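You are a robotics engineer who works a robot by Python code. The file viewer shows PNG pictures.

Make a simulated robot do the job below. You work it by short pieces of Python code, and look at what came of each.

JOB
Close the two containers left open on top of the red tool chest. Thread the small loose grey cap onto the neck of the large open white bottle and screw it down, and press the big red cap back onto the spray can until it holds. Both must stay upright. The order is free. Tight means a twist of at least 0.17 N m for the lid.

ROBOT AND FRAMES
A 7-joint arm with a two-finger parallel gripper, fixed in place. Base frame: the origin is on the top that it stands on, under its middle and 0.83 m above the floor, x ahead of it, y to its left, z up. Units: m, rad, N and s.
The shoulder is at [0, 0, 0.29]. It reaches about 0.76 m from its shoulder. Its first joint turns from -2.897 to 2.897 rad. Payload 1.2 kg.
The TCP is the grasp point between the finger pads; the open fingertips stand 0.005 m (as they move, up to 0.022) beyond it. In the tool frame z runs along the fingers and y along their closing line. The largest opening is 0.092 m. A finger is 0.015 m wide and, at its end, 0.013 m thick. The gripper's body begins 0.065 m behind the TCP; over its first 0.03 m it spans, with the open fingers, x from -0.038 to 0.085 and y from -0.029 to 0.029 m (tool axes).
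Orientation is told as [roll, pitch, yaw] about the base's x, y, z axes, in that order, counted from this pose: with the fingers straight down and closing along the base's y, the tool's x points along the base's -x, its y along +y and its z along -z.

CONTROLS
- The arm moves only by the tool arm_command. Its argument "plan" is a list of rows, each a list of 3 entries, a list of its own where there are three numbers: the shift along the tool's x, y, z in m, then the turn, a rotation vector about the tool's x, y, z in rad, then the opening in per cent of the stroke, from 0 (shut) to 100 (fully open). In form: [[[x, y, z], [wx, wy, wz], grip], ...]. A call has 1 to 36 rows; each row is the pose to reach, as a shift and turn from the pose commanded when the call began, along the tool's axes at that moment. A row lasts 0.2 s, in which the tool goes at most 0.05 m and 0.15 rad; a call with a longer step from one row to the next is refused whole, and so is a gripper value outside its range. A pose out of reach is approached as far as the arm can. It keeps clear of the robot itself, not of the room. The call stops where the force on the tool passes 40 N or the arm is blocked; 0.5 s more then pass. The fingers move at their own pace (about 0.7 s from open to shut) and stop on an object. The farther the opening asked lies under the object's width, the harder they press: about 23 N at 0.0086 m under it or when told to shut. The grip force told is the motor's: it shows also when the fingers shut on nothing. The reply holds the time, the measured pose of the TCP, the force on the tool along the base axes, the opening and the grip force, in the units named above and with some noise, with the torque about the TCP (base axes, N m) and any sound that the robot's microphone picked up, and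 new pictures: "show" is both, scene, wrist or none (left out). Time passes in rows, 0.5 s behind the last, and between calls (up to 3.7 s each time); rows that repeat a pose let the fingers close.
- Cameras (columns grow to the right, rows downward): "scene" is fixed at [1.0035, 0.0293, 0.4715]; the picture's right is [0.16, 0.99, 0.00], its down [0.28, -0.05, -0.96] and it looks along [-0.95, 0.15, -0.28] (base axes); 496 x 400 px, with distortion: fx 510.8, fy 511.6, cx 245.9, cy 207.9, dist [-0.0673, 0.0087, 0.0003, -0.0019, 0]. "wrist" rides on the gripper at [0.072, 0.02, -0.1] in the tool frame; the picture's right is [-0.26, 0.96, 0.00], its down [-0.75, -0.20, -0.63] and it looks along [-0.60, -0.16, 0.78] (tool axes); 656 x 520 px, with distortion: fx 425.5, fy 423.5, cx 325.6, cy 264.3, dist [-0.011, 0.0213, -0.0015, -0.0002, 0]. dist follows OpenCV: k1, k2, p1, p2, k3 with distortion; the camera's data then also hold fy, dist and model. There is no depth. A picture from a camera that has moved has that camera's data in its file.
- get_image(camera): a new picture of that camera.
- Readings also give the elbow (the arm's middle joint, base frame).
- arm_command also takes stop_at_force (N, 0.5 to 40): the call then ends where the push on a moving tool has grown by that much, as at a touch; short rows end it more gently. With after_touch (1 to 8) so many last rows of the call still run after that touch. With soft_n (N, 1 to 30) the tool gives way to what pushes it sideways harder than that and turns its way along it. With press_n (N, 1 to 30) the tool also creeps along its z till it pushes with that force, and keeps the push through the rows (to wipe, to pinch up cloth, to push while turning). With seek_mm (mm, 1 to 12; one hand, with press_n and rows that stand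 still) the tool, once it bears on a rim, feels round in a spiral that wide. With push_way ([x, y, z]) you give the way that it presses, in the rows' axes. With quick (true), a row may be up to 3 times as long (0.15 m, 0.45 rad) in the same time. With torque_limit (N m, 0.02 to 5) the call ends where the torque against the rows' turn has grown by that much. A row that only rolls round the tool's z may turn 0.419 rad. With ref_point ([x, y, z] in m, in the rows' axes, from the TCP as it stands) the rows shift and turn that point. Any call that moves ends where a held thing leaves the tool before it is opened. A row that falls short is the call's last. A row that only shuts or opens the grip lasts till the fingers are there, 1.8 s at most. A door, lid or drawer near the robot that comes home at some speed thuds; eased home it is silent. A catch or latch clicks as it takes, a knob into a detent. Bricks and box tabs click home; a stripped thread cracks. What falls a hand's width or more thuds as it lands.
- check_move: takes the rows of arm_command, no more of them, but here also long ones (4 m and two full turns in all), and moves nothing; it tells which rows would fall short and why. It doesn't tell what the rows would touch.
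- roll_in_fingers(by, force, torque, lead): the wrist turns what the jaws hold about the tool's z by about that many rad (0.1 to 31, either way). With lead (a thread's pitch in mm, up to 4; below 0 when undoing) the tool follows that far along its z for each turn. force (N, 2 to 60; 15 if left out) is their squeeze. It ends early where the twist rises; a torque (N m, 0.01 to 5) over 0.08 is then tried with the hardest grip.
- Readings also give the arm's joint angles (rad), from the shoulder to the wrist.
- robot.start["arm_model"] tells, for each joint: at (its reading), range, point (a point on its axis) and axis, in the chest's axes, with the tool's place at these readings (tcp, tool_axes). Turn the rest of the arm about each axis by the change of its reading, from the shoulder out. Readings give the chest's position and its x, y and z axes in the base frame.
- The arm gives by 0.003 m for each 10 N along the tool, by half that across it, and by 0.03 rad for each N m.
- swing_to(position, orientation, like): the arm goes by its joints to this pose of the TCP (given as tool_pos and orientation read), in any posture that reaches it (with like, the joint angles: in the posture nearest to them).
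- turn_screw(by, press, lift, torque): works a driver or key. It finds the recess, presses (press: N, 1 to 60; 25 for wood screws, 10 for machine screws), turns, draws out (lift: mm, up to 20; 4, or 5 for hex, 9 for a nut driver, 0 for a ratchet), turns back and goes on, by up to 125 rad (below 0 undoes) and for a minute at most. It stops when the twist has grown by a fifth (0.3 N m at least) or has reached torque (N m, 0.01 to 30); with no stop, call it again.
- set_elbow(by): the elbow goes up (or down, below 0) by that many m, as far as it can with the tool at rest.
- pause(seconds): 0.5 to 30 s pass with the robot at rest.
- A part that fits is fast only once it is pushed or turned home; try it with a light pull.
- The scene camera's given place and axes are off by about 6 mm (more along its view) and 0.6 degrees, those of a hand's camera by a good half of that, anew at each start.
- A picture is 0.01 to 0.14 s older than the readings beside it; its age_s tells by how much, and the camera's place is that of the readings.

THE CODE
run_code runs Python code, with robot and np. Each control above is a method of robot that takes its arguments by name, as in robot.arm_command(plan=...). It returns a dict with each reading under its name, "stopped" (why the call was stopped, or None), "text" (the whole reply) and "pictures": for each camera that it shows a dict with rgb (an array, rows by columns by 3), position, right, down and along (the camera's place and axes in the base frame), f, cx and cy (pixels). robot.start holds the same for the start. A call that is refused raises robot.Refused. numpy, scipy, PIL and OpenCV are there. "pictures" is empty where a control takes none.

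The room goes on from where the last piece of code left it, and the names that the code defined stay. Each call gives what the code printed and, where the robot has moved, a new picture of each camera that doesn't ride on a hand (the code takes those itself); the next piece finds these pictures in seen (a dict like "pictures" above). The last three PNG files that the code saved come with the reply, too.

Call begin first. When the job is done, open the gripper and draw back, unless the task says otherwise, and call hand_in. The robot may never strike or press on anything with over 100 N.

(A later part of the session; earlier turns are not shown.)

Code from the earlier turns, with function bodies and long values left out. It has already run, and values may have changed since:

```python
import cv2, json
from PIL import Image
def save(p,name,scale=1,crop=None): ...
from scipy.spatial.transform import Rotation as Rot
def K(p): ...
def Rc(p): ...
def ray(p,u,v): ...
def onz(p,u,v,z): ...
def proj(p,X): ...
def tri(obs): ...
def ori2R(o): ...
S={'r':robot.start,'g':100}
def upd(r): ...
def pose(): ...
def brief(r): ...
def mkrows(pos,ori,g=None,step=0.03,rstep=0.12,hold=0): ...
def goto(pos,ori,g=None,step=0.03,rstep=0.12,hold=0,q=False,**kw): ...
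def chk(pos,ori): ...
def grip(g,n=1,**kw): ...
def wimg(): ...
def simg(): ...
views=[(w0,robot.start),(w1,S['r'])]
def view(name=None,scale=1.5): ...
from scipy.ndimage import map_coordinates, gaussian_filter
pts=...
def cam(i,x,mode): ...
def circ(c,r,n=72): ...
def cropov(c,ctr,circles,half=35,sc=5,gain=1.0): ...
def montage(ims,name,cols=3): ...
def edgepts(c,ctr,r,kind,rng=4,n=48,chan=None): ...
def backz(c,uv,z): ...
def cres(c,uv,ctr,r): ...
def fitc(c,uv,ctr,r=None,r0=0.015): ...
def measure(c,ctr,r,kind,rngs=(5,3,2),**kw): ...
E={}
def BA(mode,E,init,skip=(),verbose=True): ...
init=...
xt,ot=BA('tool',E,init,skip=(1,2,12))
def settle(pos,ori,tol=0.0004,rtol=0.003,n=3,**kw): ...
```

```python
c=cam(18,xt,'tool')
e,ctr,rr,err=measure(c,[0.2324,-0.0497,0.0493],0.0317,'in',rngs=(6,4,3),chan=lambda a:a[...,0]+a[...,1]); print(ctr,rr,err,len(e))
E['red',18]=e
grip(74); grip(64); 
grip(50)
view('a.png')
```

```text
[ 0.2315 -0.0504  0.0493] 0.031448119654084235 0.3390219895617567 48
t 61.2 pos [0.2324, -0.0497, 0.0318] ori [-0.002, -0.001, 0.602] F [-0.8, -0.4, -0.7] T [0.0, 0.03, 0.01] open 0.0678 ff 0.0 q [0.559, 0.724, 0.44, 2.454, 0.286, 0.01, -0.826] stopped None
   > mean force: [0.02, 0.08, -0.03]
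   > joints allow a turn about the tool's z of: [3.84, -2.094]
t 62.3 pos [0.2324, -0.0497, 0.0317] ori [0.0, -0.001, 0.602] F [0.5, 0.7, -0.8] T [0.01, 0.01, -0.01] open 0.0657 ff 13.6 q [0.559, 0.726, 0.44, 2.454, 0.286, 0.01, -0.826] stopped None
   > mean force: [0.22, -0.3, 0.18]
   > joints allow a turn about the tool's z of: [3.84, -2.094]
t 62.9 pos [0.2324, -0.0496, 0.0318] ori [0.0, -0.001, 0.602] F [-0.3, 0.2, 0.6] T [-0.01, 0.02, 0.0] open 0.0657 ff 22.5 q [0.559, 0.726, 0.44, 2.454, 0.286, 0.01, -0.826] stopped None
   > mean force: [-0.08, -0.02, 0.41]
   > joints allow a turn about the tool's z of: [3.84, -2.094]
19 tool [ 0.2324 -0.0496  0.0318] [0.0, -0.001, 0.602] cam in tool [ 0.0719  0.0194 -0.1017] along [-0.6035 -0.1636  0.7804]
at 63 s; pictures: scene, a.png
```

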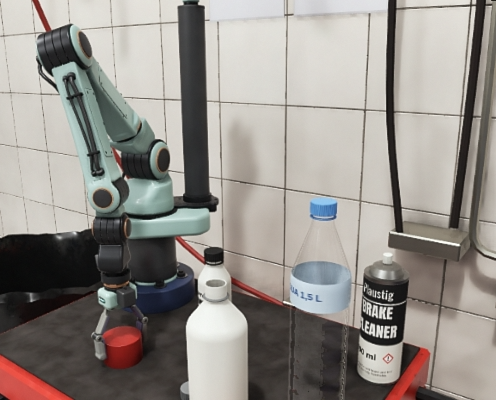

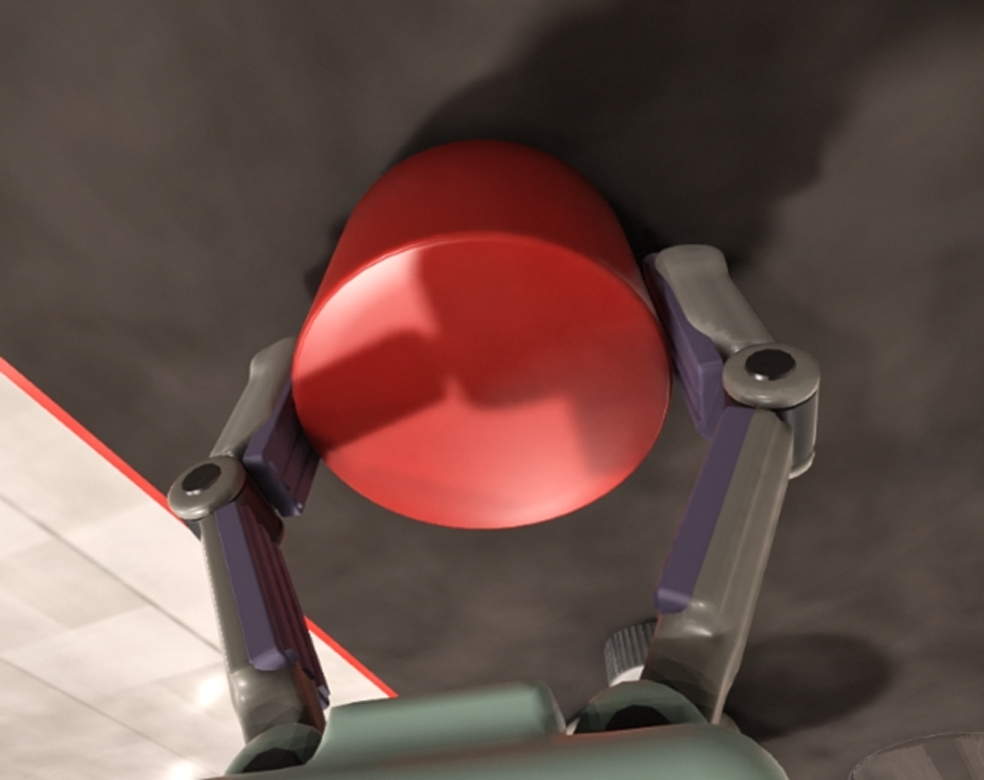

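```python
wr_grasp=views[19][0]
goto([0.2324,-0.0497,0.07],[0,0,0.6],step=0.01,q=True)
goto([0.25,-0.0497,0.28],[0,0,0.4],q=True)
goto([0.27,0.15,0.32],[0,0.0,-0.1],q=True)
goto([0.30,0.33,0.32],[0,0.0,-0.6],q=True)
goto([0.32,0.37,0.30],[0,0.0,-0.6],hold=1)
view('a.png')
```

```text
t 71.3 pos [0.3226, 0.3685, 0.2987] ori [0.003, -0.003, -0.602] F [0.6, 0.8, -0.2] T [-0.02, 0.03, -0.01] open 0.0657 ff 22.7 q [-0.939, 0.834, -0.012, 0.726, 0.824, 1.58, 0.71] stopped None
   > joints allow a turn about the tool's z of: [2.793, -5.585]
20 tool [0.3226 0.3682 0.2988] [0.005, -0.003, -0.602] cam in tool [ 0.0726  0.0205 -0.1012] along [-0.6026 -0.1657  0.7807]
at 72 s; pictures: scene, a.png
```

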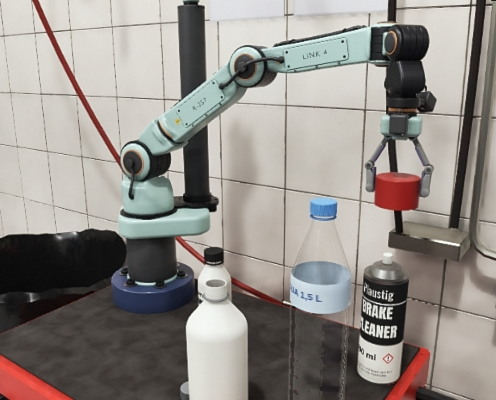

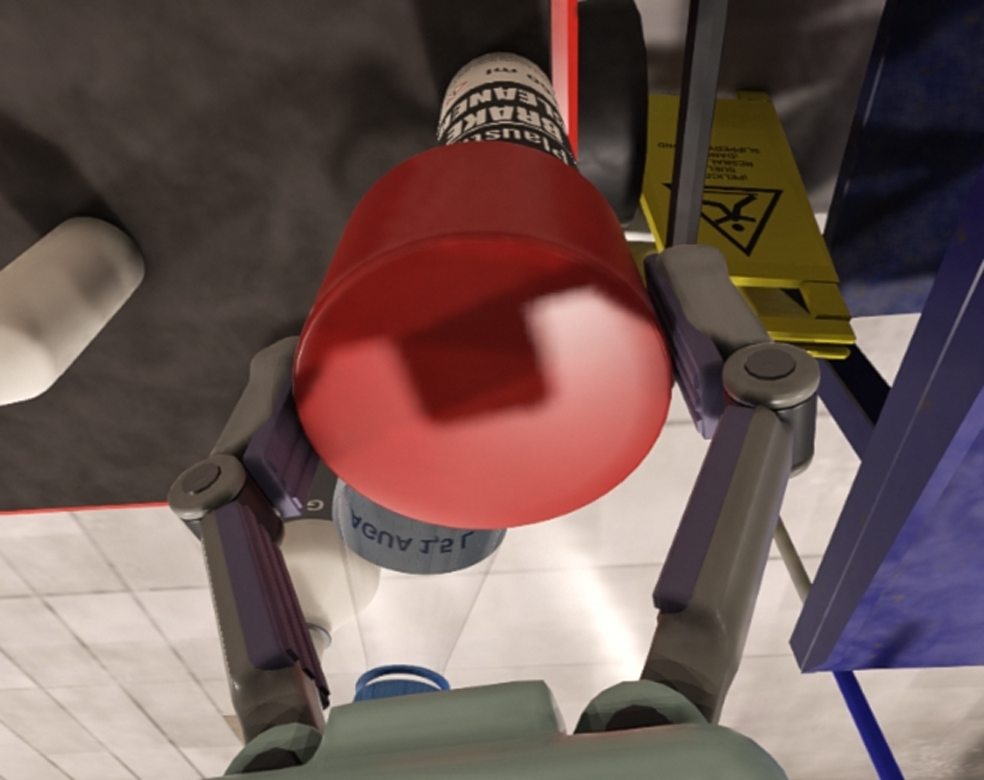

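```python
CAN=np.array([0.3512,0.3478])
goto([CAN[0],CAN[1],0.28],[0,0,-0.6],step=0.015,q=True)
goto([CAN[0],CAN[1],0.248],[0,0,-0.6],step=0.008,q=True,stop_at_force=3)
settle([CAN[0],CAN[1],0.246],[0,0,-0.6])
w=view()
def overlay(c,circles,name,scale=1.5,crop=None,n=90):
    a=c['rgb']; x0=y0=0
    if crop: a=a[crop[1]:crop[3],crop[0]:crop[2]]; x0,y0=crop[:2]
    a=cv2.resize(a,None,fx=scale,fy=scale,interpolation=cv2.INTER_CUBIC)
    for cc,r,col in circles:
        for q in proj(c,circ(cc,r,n)):
            cv2.circle(a,(int(round((q[0]-x0+.5)*scale-.5)),int(round((q[1]-y0+.5)*scale-.5))),1,col,-1)
    Image.fromarray(a).save(name)
c=cam(len(views)-1,xt,'tool'); p,R=pose()
overlay(c,[(np.r_[CAN,0.178],0.0333,(0,255,0)),(p+[0,0,-0.029],0.033,(0,255,255))],'a.png',3,(170,0,490,260))
s=simg(); save(s,'s.png',5,(330,170,450,320))
```

```text
t 76.6 pos [0.352, 0.348, 0.2458] ori [-0.007, 0.0, -0.603] F [0.4, 0.0, -0.6] T [-0.05, -0.05, 0.01] open 0.0657 ff 22.1 q [-0.777, 0.871, 0.222, 0.855, 0.895, 1.353, 0.641] stopped None
   > joints allow a turn about the tool's z of: [2.967, -5.76]
21 tool [0.3521 0.3479 0.2458] [-0.007, 0.0, -0.603] cam in tool [ 0.0738  0.0197 -0.0999] along [-0.6027 -0.1631  0.7812]
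at 77 s; pictures: scene, a.png, s.png
```

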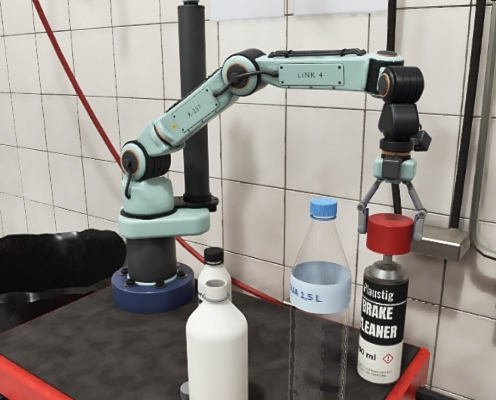

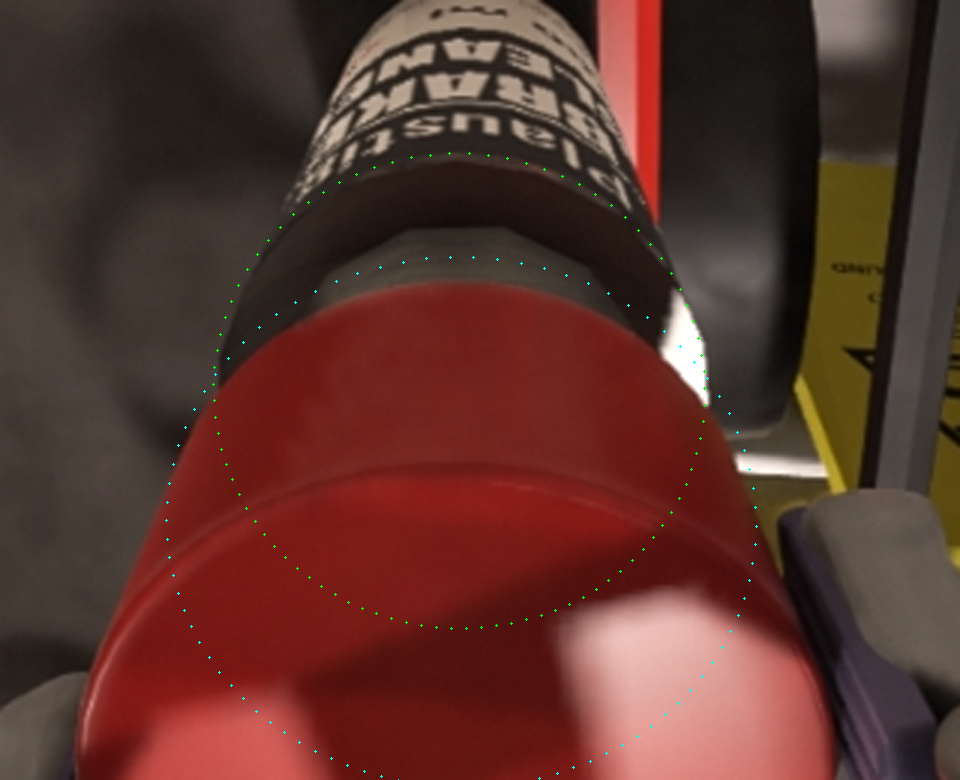

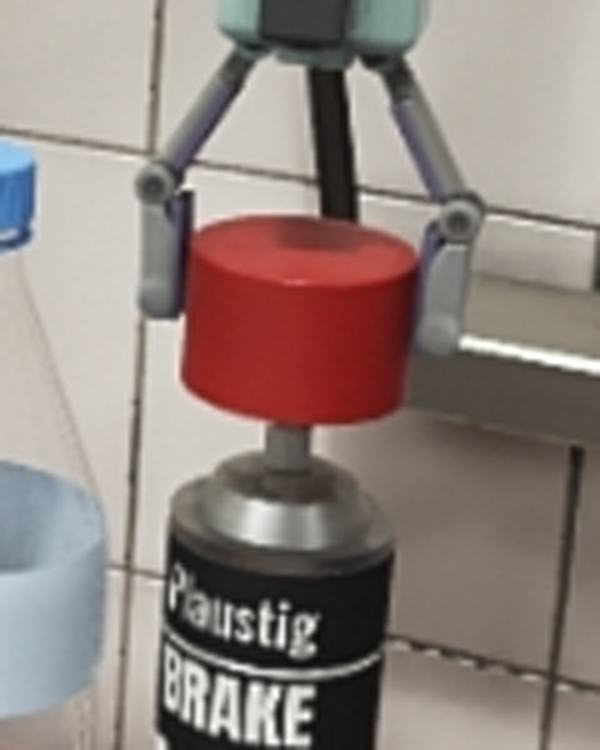

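```python
goto([CAN[0],CAN[1],0.218],[0,0,-0.6],step=0.003,stop_at_force=3)
w=view()
c=cam(len(views)-1,xt,'tool'); p,R=pose()
overlay(c,[(np.r_[CAN,0.178],0.0333,(0,255,0)),(p+[0,0,-0.023],0.033,(0,255,255))],'a.png',3,(170,0,490,260))
s=simg(); save(s,'s.png',6,(340,190,440,320))
```

```text
t 79.4 pos [0.3495, 0.3466, 0.2173] ori [0.005, -0.004, -0.602] F [-0.4, 0.6, 0.4] T [0.01, 0.02, 0.03] open 0.0657 ff 21.8 q [-0.695, 0.88, 0.391, 0.963, 0.92, 1.189, 0.668] stopped None
   > joints allow a turn about the tool's z of: [2.793, -5.585]
22 tool [0.3494 0.3466 0.2176] [0.007, -0.004, -0.602] cam in tool [ 0.0729  0.0219 -0.1006] along [-0.6022 -0.1666  0.7807]
at 80 s; pictures: scene, a.png, s.png
```

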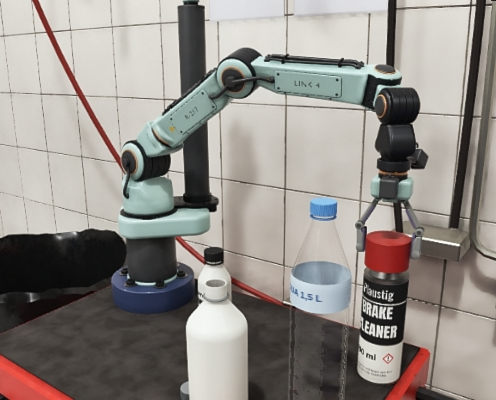

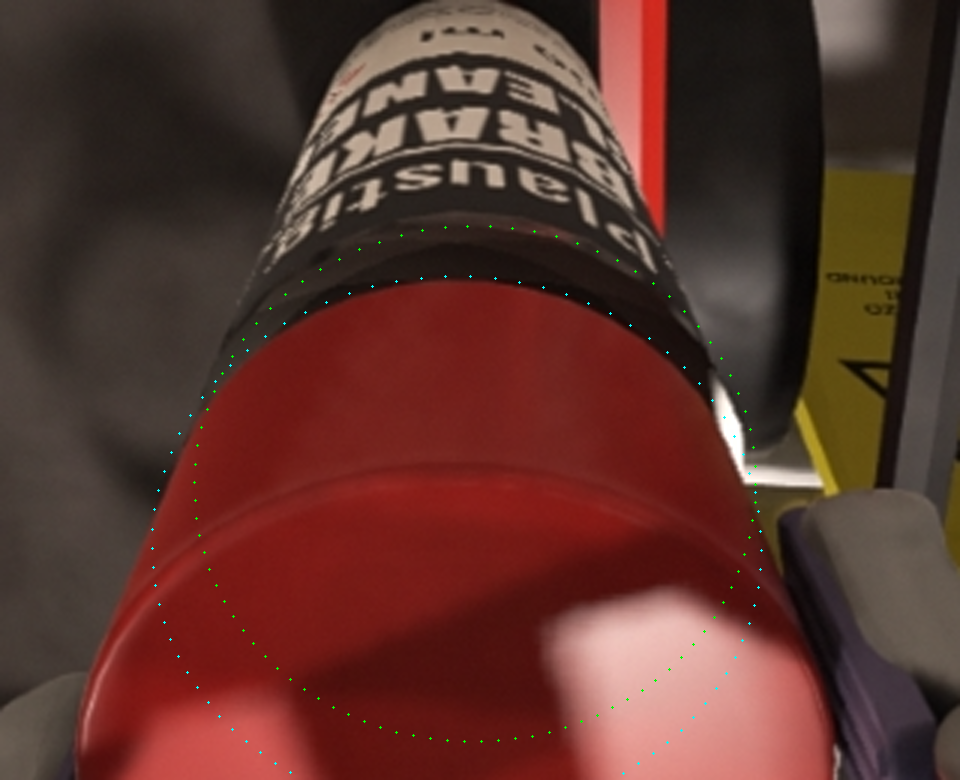

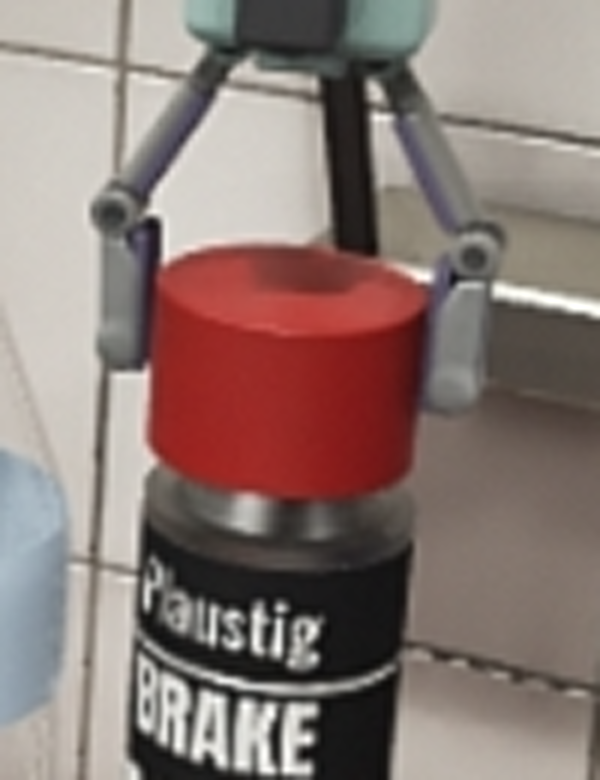

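```python
def arcpts(c,ctr,r,kind,a0,a1,rng=3,n=40,chan=None):
    img=c['rgb'].astype(float); g=img.mean(2) if chan is None else chan(img); g=gaussian_filter(g,0.6)
    d=c['position'][:2]-np.array(ctr[:2]); a=np.arctan2(d[1],d[0])+np.linspace(a0,a1,n)
    f=lambda a,r:proj(c,np.c_[ctr[0]+r*np.cos(a),ctr[1]+r*np.sin(a),np.full(len(a),ctr[2])])
    P=f(a,r); T=f(a+0.01,r)-f(a-0.01,r); N=np.c_[T[:,1],-T[:,0]]; N/=np.linalg.norm(N,axis=1)[:,None]
    N*=np.sign(((f(a,r*1.02)-P)*N).sum(1))[:,None]
    t=np.arange(-rng,rng+.01,0.1); out=[]
    for p,nn in zip(P,N):
        q=p+t[:,None]*nn
        if q.min()<2: continue
        v=gaussian_filter(map_coordinates(g,[q[:,1],q[:,0]],order=1),4)
        s={'in':-np.gradient(v),'out':np.gradient(v),'abs':np.abs(np.gradient(v)),'ridge':v}[kind]
        k=np.argmax(s)
        if 2<k<len(t)-3: out.append(q[k])
    return np.array(out)
ims=[]
for i in (14,15,21,22):
    c=cam(i,xt,'tool')
    a=cv2.resize(np.clip(c['rgb'][0:160,220:420]*(1.0 if i<20 else 1.8),0,255).astype(np.uint8),None,fx=3,fy=3,interpolation=cv2.INTER_CUBIC)
    for z,col in ((0.178,(0,255,0)),(0.15,(255,0,0))):
        for q in proj(c,circ(np.r_[CAN,z],0.0333,60)):
            cv2.circle(a,(int(round((q[0]-220+.5)*3-.5)),int(round((q[1]+.5)*3-.5))),1,col,-1)
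    ims.append(a)
montage(ims,'a.png',2)
```

```text
at 80 s; pictures: a.png
```

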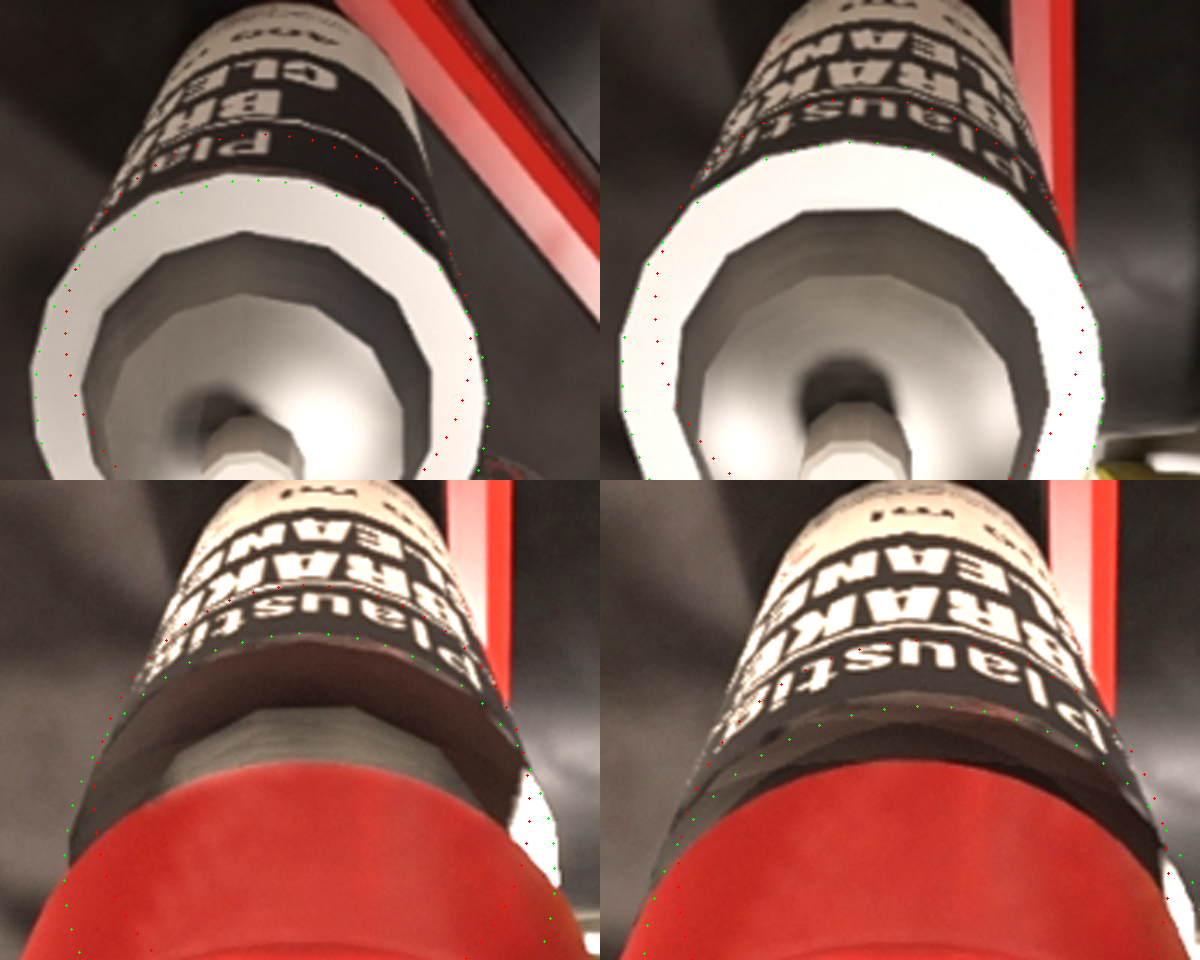

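```python
def arcfit(c,ctr,r,kind,a0,a1,rngs=(3,2,2),chan=None):
    ctr=np.array(ctr,float)
    for rg in rngs:
        e=arcpts(c,ctr,r,kind,a0,a1,rg,chan=chan); ctr,_,err=fitc(c,e,ctr,r)
    return e,ctr,err
ims=[]
for i,off in ((14,[0,0]),(15,[0,0]),(21,[0,0]),(22,[-0.0018,0.0002])):
    c=cam(i,xt,'tool')
    e,ctr,err=arcfit(c,np.r_[CAN+off,0.1455],0.0333,'ridge',-0.9,0.9,rngs=(2,1.5,1.5))
    print(i,ctr,err,len(e))
    a=cv2.resize(np.clip(c['rgb'][0:160,220:420]*(1.0 if i<20 else 1.8),0,255).astype(np.uint8),None,fx=3,fy=3,interpolation=cv2.INTER_CUBIC)
    if i>20:
        r=views[i][1]; p=np.array(r['tool_pos'])
        e2,ctr2,err=arcfit(c,p+[0,0,-0.0225],0.033,'in',-1.0,1.0,rngs=(5,3,2),chan=lambda a:a[...,0]-a[...,1]); print('  cap bottom',ctr2,err,'tcp',p)
        e3,ctr3,rr,err=measure(c,p+[0,0,0.0175],0.0317,'abs',rngs=(4,3,2),chan=lambda a:a[...,0]-a[...,1]); print('  cap top',ctr3,rr,err)
        e=np.vstack([e,e2])
    for q in e: cv2.circle(a,(int(round((q[0]-220+.5)*3-.5)),int(round((q[1]+.5)*3-.5))),1,(0,255,0),-1)
    ims.append(a)
montage(ims,'a.png',2)
```

```text
14 [0.3519 0.3476 0.1455] 0.3376815276430657 16
15 [0.3505 0.3479 0.1455] 0.318057381099178 12
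21 [0.3514 0.3476 0.1455] 0.4521042741029635 12
  cap bottom [0.3523 0.3474 0.2233] 0.48082952919455263 tcp [0.3521 0.3479 0.2458]
  cap top [0.3516 0.3485 0.2633] 0.03149685624640846 0.4052364901575277
22 [0.3493 0.3486 0.1455] 0.2622539038455279 13
  cap bottom [0.3497 0.3464 0.1951] 0.6334731033815485 tcp [0.3494 0.3466 0.2176]
  cap top [0.3488 0.3472 0.2351] 0.03153760633772406 0.389162394924586
at 80 s; pictures: a.png
```

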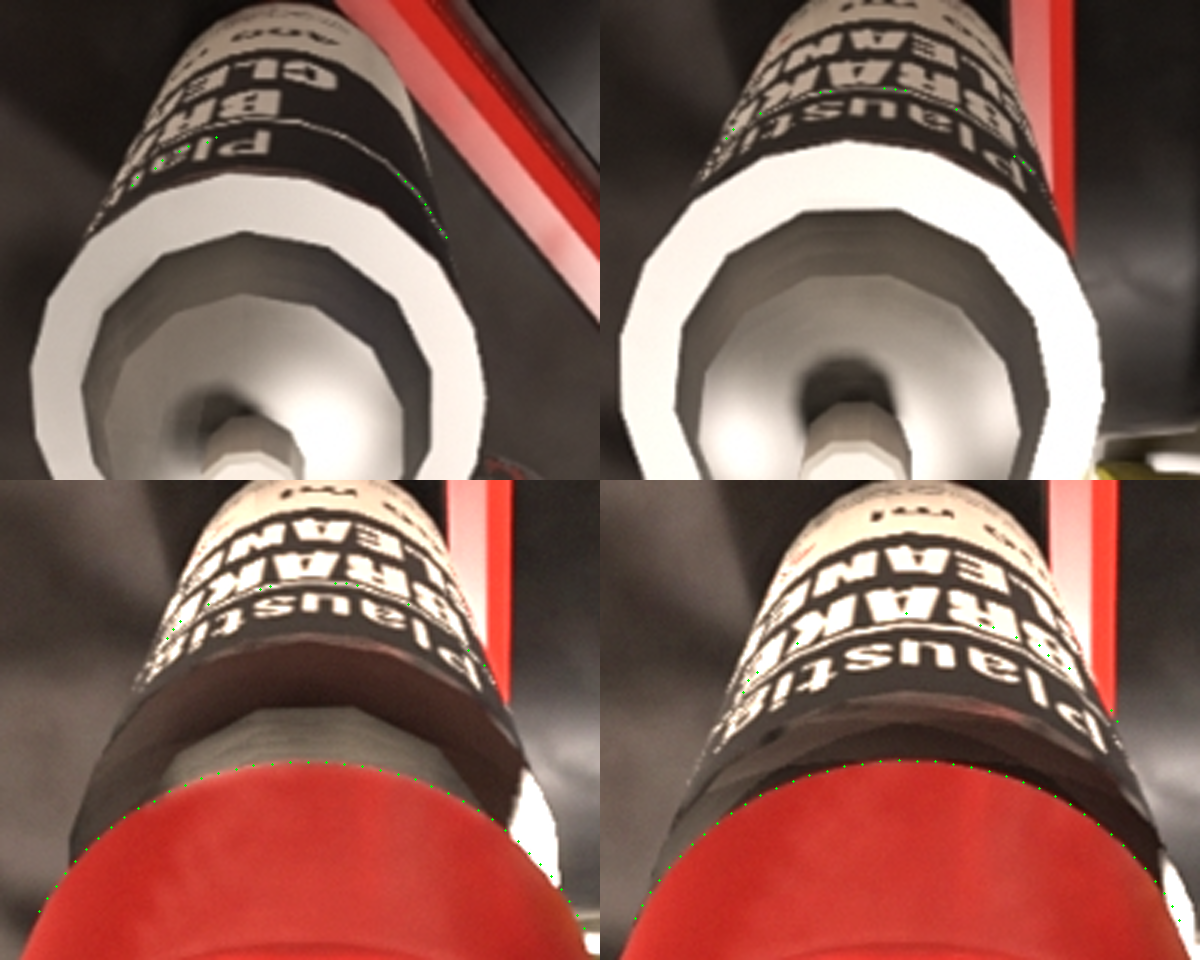

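```python
def rel(d,w=(0,0,0),step=0.002,rstep=0.1,hold=0,g=None,q=False,**kw):
    p,R=pose(); d=R.T@np.array(d,float); w=R.T@np.array(w,float); g=S['g'] if g is None else g
    n=int(max(1,np.ceil(np.linalg.norm(d)/step),np.ceil(np.linalg.norm(w)/rstep)))
    rows=[[list(map(float,d*i/n)),list(map(float,w*i/n)),g] for i in range(1,n+1)]
    r=upd(robot.arm_command(plan=rows+[rows[-1]]*hold,**kw)); S['g']=g
    if not q or r['stopped']: brief(r)
    return r
rel([0,0.0012,0],hold=1)
rel([0,0,-0.018],step=0.001,stop_at_force=3)
def lookcan():
    w=view()
    c=cam(len(views)-1,xt,'tool'); p,R=pose()
    c['rgb']=np.clip(c['rgb']*1.5,0,255).astype(np.uint8)
    overlay(c,[(np.r_[p[:2],0.178],0.0333,(0,255,0))],'a.png',3,(170,0,490,260))
    s=simg(); save(s,'s.png',6,(340,190,440,320))
lookcan()
```

```text
t 80.4 pos [0.3506, 0.3481, 0.2178] ori [0.007, -0.004, -0.602] F [-0.2, -0.2, -0.2] T [0.03, -0.02, 0.02] open 0.0657 ff 22.3 q [-0.7, 0.883, 0.384, 0.956, 0.92, 1.194, 0.668] stopped None
   > joints allow a turn about the tool's z of: [2.793, -5.585]
t 83.9 pos [0.3496, 0.3497, 0.2055] ori [0.007, -0.004, -0.602] F [-0.2, -1.5, 0.7] T [-0.02, 0.01, 0.0] open 0.0657 ff 22.5 q [-0.679, 0.899, 0.428, 0.983, 0.915, 1.147, 0.686] stopped stopped in row 15: the force on the tool changed by as much as was asked; the commanded pose now lies on the row's line, as far along as the tool got
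   > joints allow a turn about the tool's z of: [2.793, -5.585]
   > stopped in row 15: the force on the tool changed by as much as was asked; the commanded pose now lies on the row's line, as far along as the tool got
23 tool [0.3488 0.3482 0.206 ] [0.007, -0.004, -0.602] cam in tool [ 0.0721  0.0213 -0.0994] along [-0.6019 -0.1663  0.7811]
at 84 s; pictures: scene, a.png, s.png
```

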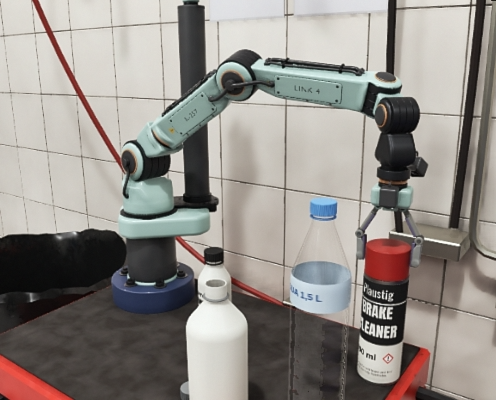

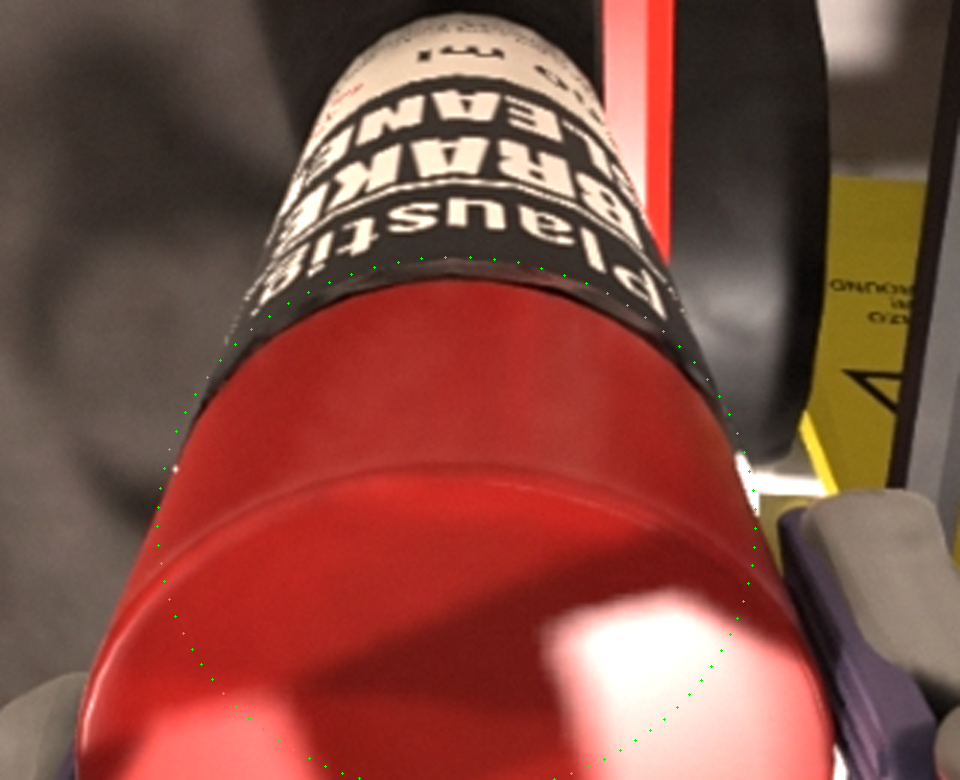

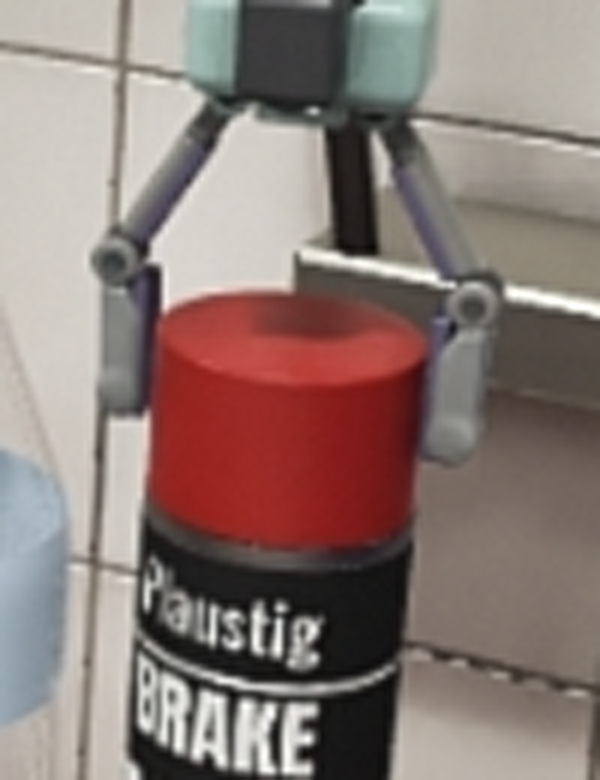

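```python
def press(n,rows=8,**kw):
    r=upd(robot.arm_command(plan=[[[0,0,0],[0,0,0],S['g']]]*rows,press_n=n,**kw)); brief(r); return r
press(8); r=press(16)
lookcan()
```

```text
t 86.2 pos [0.3489, 0.3481, 0.2059] ori [0.007, -0.004, -0.602] F [0.3, -0.5, 7.3] T [-0.03, 0.07, 0.02] open 0.0657 ff 22.7 q [-0.672, 0.895, 0.436, 0.993, 0.915, 1.138, 0.688] stopped None
   > mean force: [0.12, -0.01, 7.3]
   > joints allow a turn about the tool's z of: [2.793, -5.411]
t 88.0 pos [0.3499, 0.3484, 0.2018] ori [0.006, -0.004, -0.604] F [-1.4, -0.3, 14.2] T [-0.13, 0.06, 0.01] open 0.0657 ff 22.8 q [-0.665, 0.897, 0.447, 1.004, 0.913, 1.124, 0.693] stopped None
   > mean force: [-1.07, -0.99, 13.38]
   > joints allow a turn about the tool's z of: [2.793, -5.411]
   > heard: snap
24 tool [0.3499 0.3484 0.2015] [0.006, -0.004, -0.604] cam in tool [ 0.0724  0.02   -0.1017] along [-0.6031 -0.1618  0.7811]
at 88 s; pictures: scene, a.png, s.png
```

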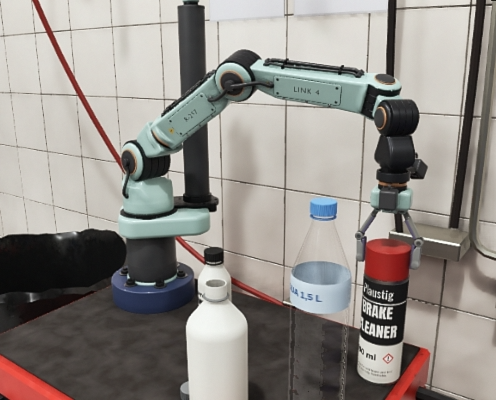

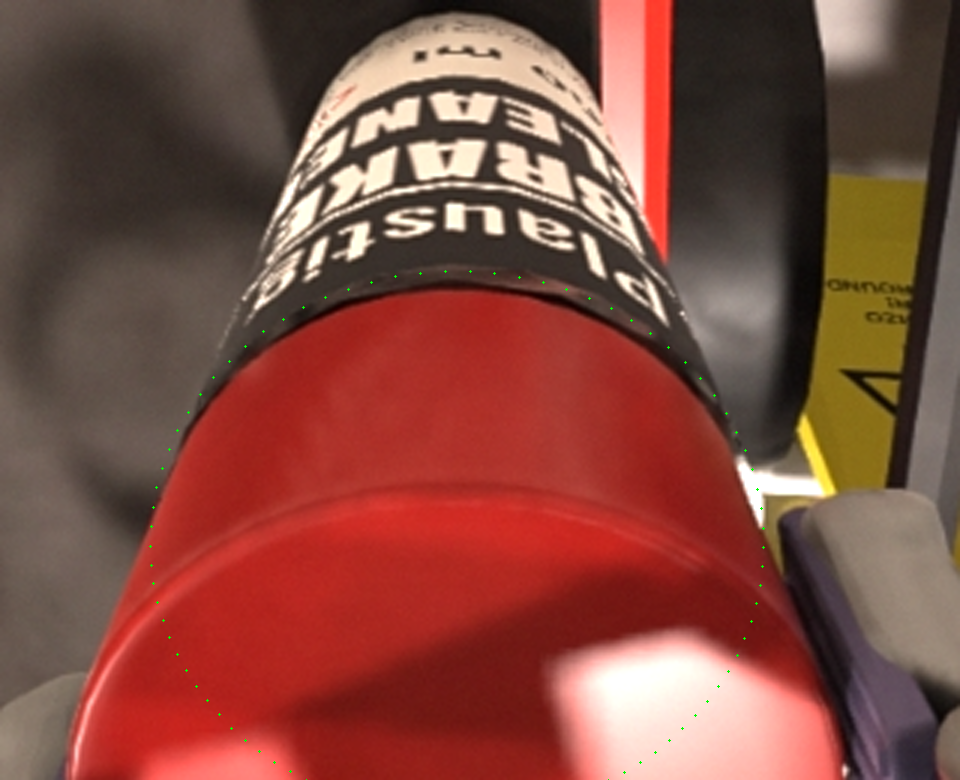

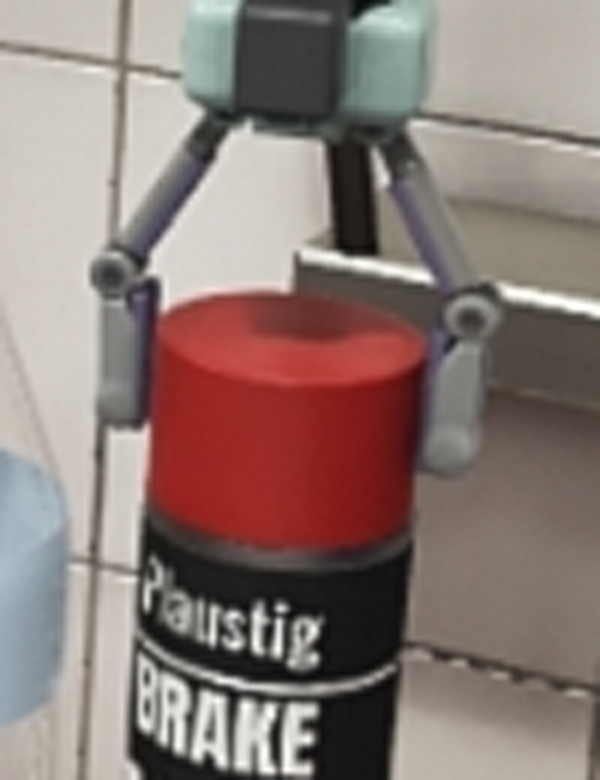

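```python
for k in range(7):
    r=rel([0,0,0.001],hold=3,q=True)
    print(r['tool_pos'],r.get('mean force'),r['stopped'],[l for l in r['text'].split('\n') if 'heard' in l])
    if r['mean force'][2]<-2.0: break
s=simg(); save(s,'s.png',4,(320,190,460,400))
```

```text
[0.35, 0.3484, 0.2015] [-1.41, -0.74, 11.31] None []
[0.35, 0.3484, 0.2015] [-1.37, -0.38, 8.89] None []
[0.35, 0.3484, 0.2015] [-1.26, -0.6, 9.01] None []
[0.3508, 0.3481, 0.2043] [-1.96, -1.1, 7.69] None []
[0.3507, 0.348, 0.2043] [-1.01, -0.76, 5.07] None []
[0.3507, 0.348, 0.2043] [-0.56, -0.76, 2.81] None []
[0.3507, 0.348, 0.2043] [-0.09, 0.24, 1.0] None []
at 95 s; pictures: scene, s.png
```

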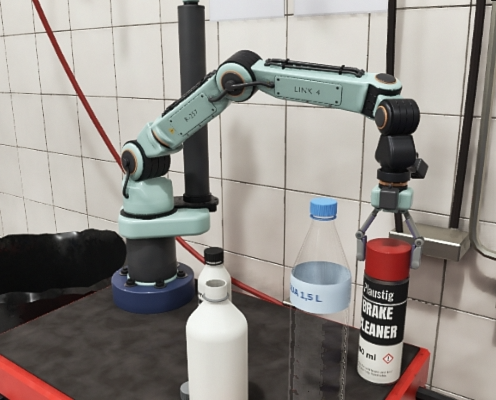

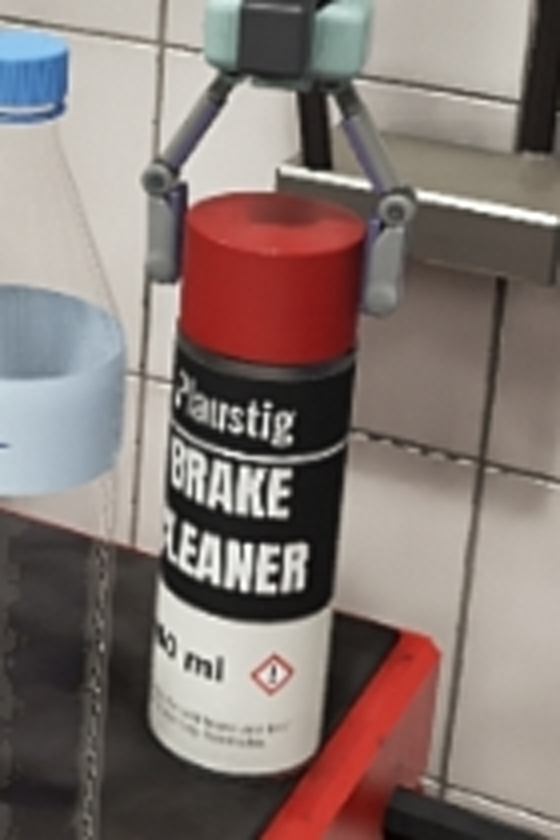

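```python
for k in range(6):
    r=rel([0,0,0.001],hold=3,q=True)
    print(r['tool_pos'],r.get('mean force'),r['stopped'],[l for l in r['text'].split('\n') if 'heard' in l])
    if r['mean force'][2]<-2.0 or r['tool_pos'][2]>0.209: break
s=simg(); save(s,'s.png',4,(320,190,460,400))
```

```text
[0.3507, 0.348, 0.2043] [-0.06, -0.32, 0.09] None []
[0.3496, 0.3472, 0.2041] [0.2, 0.07, -3.38] None []
at 97 s; pictures: scene, s.png
```

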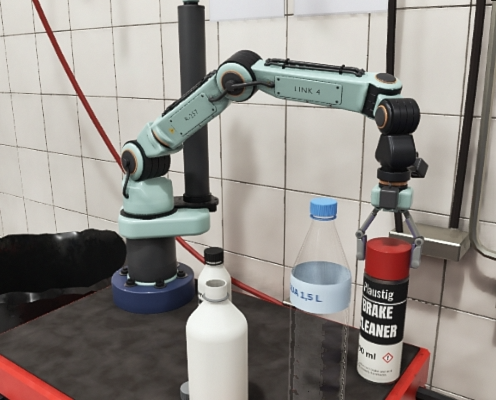

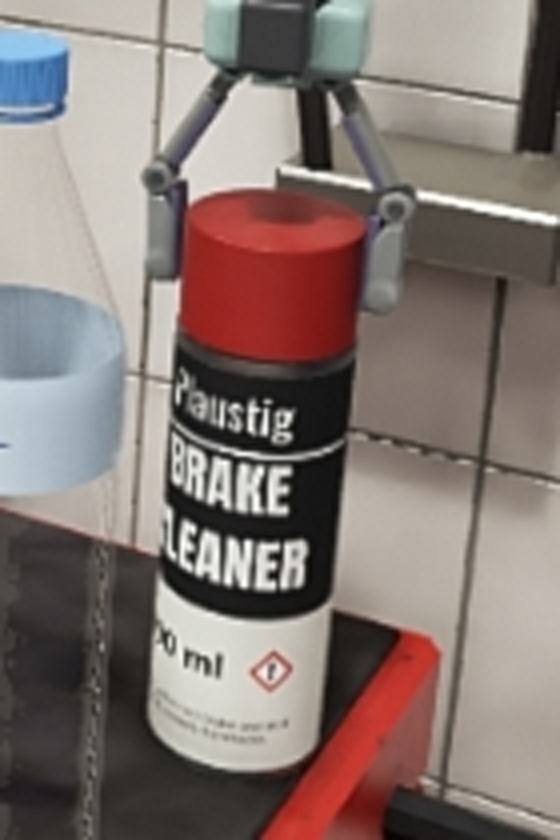

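```python
for k in range(4):
    r=rel([0,0,-0.001],hold=3,q=True); print(r['tool_pos'],r.get('mean force'))
    if r['mean force'][2]>-0.5: break
grip(80); grip(100)
rel([0,0,0.07],step=0.01)
lookcan(); save(views[-1][0],'w.png',1.5)
```

```text
[0.3496, 0.3489, 0.2039] [0.19, -0.2, -2.98]
[0.3495, 0.3489, 0.2039] [-0.11, -0.48, -0.82]
[0.3495, 0.3488, 0.2039] [0.06, -0.9, 2.38]
t 100.0 pos [0.3485, 0.3489, 0.2011] ori [0.005, -0.002, -0.602] F [0.4, 0.5, 1.1] T [0.04, -0.02, -0.03] open 0.0732 ff 0.1 q [-0.668, 0.899, 0.445, 1.0, 0.913, 1.126, 0.695] stopped None
   > mean force: [-0.09, -0.31, 1.18]
   > joints allow a turn about the tool's z of: [2.793, -5.585]
t 100.8 pos [0.3485, 0.3489, 0.2011] ori [0.005, -0.002, -0.602] F [0.5, 0.1, -0.2] T [-0.03, 0.01, -0.01] open 0.0917 ff 0.0 q [-0.668, 0.899, 0.445, 1.0, 0.913, 1.126, 0.695] stopped None
   > mean force: [0.06, -0.05, 0.19]
   > joints allow a turn about the tool's z of: [2.793, -5.585]
t 102.9 pos [0.3498, 0.3498, 0.2714] ori [0.005, -0.002, -0.602] F [-0.6, -0.2, 0.5] T [-0.02, 0.01, -0.01] open 0.0917 ff 0.1 q [-0.822, 0.845, 0.12, 0.806, 0.859, 1.447, 0.649] stopped None
   > joints allow a turn about the tool's z of: [2.967, -5.76]
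25 tool [0.3499 0.3497 0.2713] [0.005, -0.002, -0.602] cam in tool [ 0.0726  0.0189 -0.1014] along [-0.6051 -0.1662  0.7786]
at 103 s; pictures: scene, a.png, s.png, w.png
```

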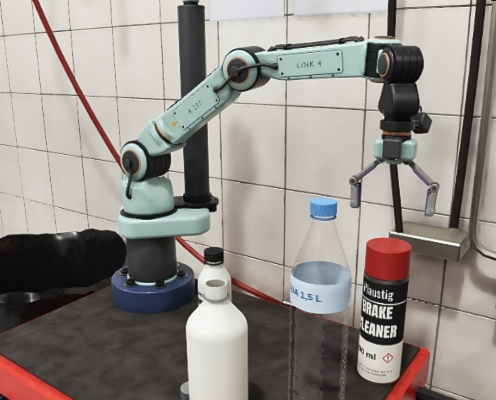

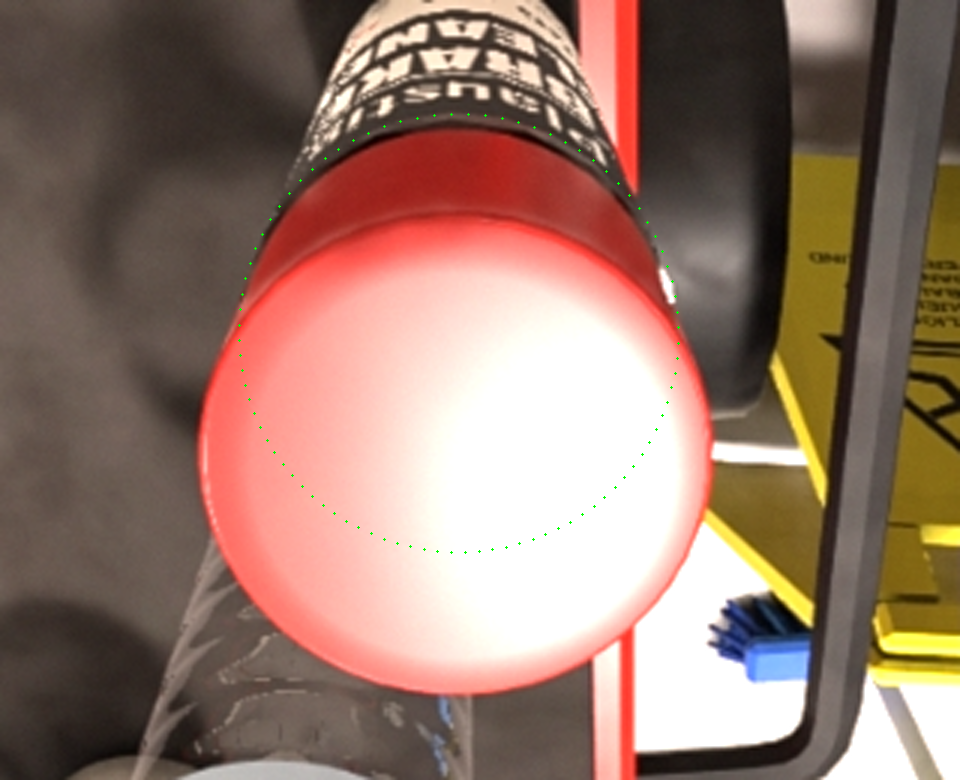

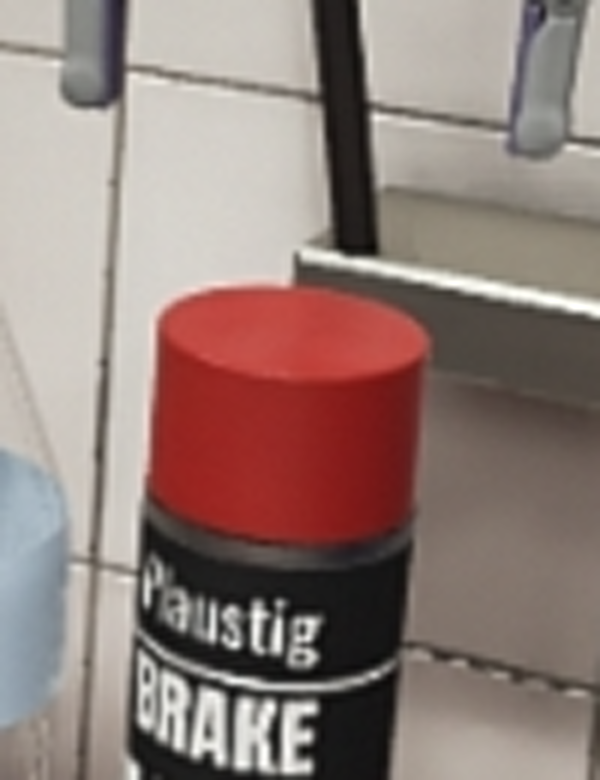

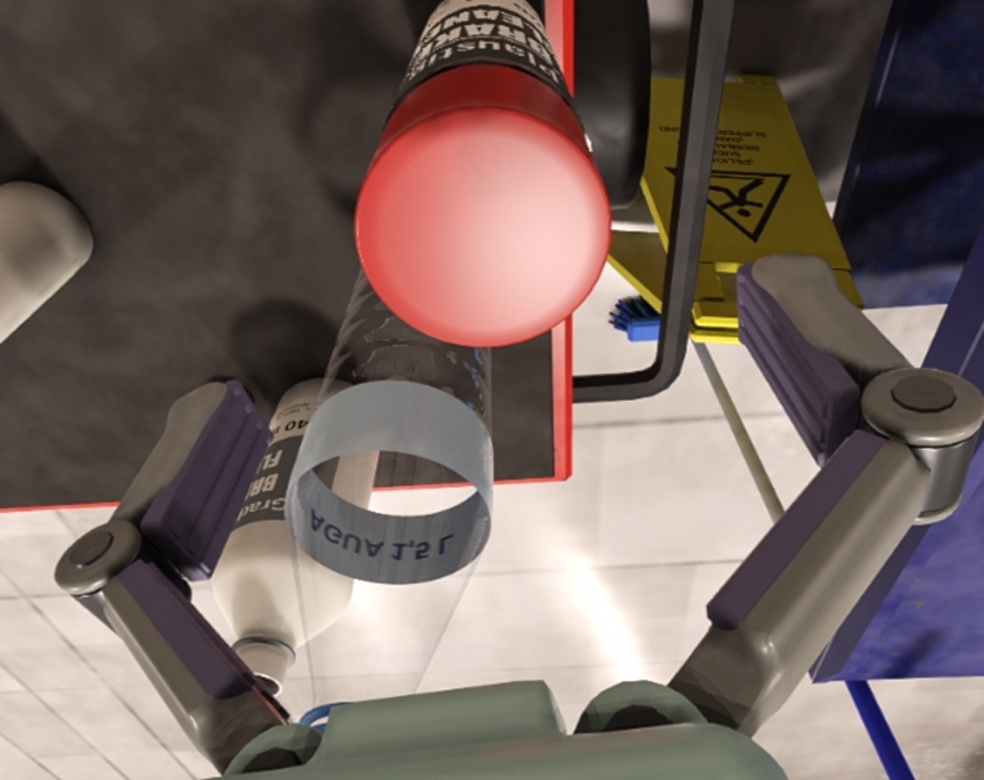

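```python
grip(34)
goto([0.3505,0.3485,0.252],[0,0,-0.6],step=0.005,stop_at_force=3)
rel([0,0,-0.016],step=0.001,stop_at_force=3)
sA=simg()
press(15); press(25,rows=10)
sB=simg()
press(3,rows=8)
rel([0,0,0.04],step=0.005)
sC=simg()
Image.fromarray(cv2.resize(np.hstack([x['rgb'][215:305,355:425] for x in (sA,sB,sC)]),None,fx=6,fy=6,interpolation=cv2.INTER_CUBIC)).save('a.png')
```

```text
t 104.3 pos [0.3499, 0.3497, 0.2712] ori [0.005, -0.002, -0.602] F [-0.3, -1.0, -0.1] T [0.0, 0.01, 0.0] open 0.0314 ff 0.1 q [-0.822, 0.845, 0.122, 0.806, 0.859, 1.445, 0.649] stopped None
   > mean force: [-0.11, -0.15, 0.11]
   > joints allow a turn about the tool's z of: [2.967, -5.76]
t 105.8 pos [0.3478, 0.3461, 0.2534] ori [-0.001, -0.002, -0.6] F [0.0, -0.5, 0.0] T [-0.02, -0.02, 0.03] open 0.0314 ff 0.0 q [-0.778, 0.85, 0.222, 0.869, 0.894, 1.356, 0.642] stopped None
   > joints allow a turn about the tool's z of: [2.967, -5.76]
t 109.4 pos [0.3501, 0.3481, 0.238] ori [0.001, -0.003, -0.598] F [0.5, 0.4, 0.1] T [0.02, -0.03, -0.01] open 0.0314 ff 0.1 q [-0.749, 0.866, 0.283, 0.899, 0.902, 1.293, 0.651] stopped None
   > joints allow a turn about the tool's z of: [2.967, -5.76]
t 111.3 pos [0.3494, 0.3489, 0.2373] ori [0.005, -0.002, -0.598] F [-0.5, -1.3, 15.6] T [-0.1, 0.07, 0.01] open 0.0326 ff 2.3 q [-0.74, 0.862, 0.304, 0.913, 0.906, 1.276, 0.654] stopped None
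   > mean force: [-0.4, -1.08, 13.75]
   > joints allow a turn about the tool's z of: [2.793, -5.585]
t 113.6 pos [0.3493, 0.3487, 0.2368] ori [0.009, -0.004, -0.598] F [0.1, -0.7, 24.8] T [-0.05, 0.05, 0.0] open 0.0336 ff 5.3 q [-0.733, 0.859, 0.318, 0.922, 0.909, 1.264, 0.656] stopped None
   > mean force: [-0.12, -1.78, 23.8]
   > joints allow a turn about the tool's z of: [2.793, -5.585]
t 115.4 pos [0.3496, 0.349, 0.2378] ori [0.001, -0.002, -0.598] F [-0.4, 0.3, 3.5] T [0.0, 0.03, 0.0] open 0.0312 ff 0.0 q [-0.747, 0.866, 0.286, 0.902, 0.902, 1.29, 0.654] stopped None
   > mean force: [-0.07, 0.1, 6.38]
   > joints allow a turn about the tool's z of: [2.967, -5.585]
t 116.4 pos [0.3516, 0.3495, 0.2414] ori [0.0, -0.002, -0.598] F [-0.2, -0.2, -0.5] T [0.04, 0.03, 0.02] open 0.0312 ff 0.0 q [-0.759, 0.866, 0.26, 0.883, 0.895, 1.314, 0.651] stopped stopped in row 3: the held thing left the tool; the commanded pose is now the measured one
   > joints allow a turn about the tool's z of: [2.967, -5.76]
   > stopped in row 3: the held thing left the tool; the commanded pose is now the measured one
at 116 s; pictures: scene, a.png
```

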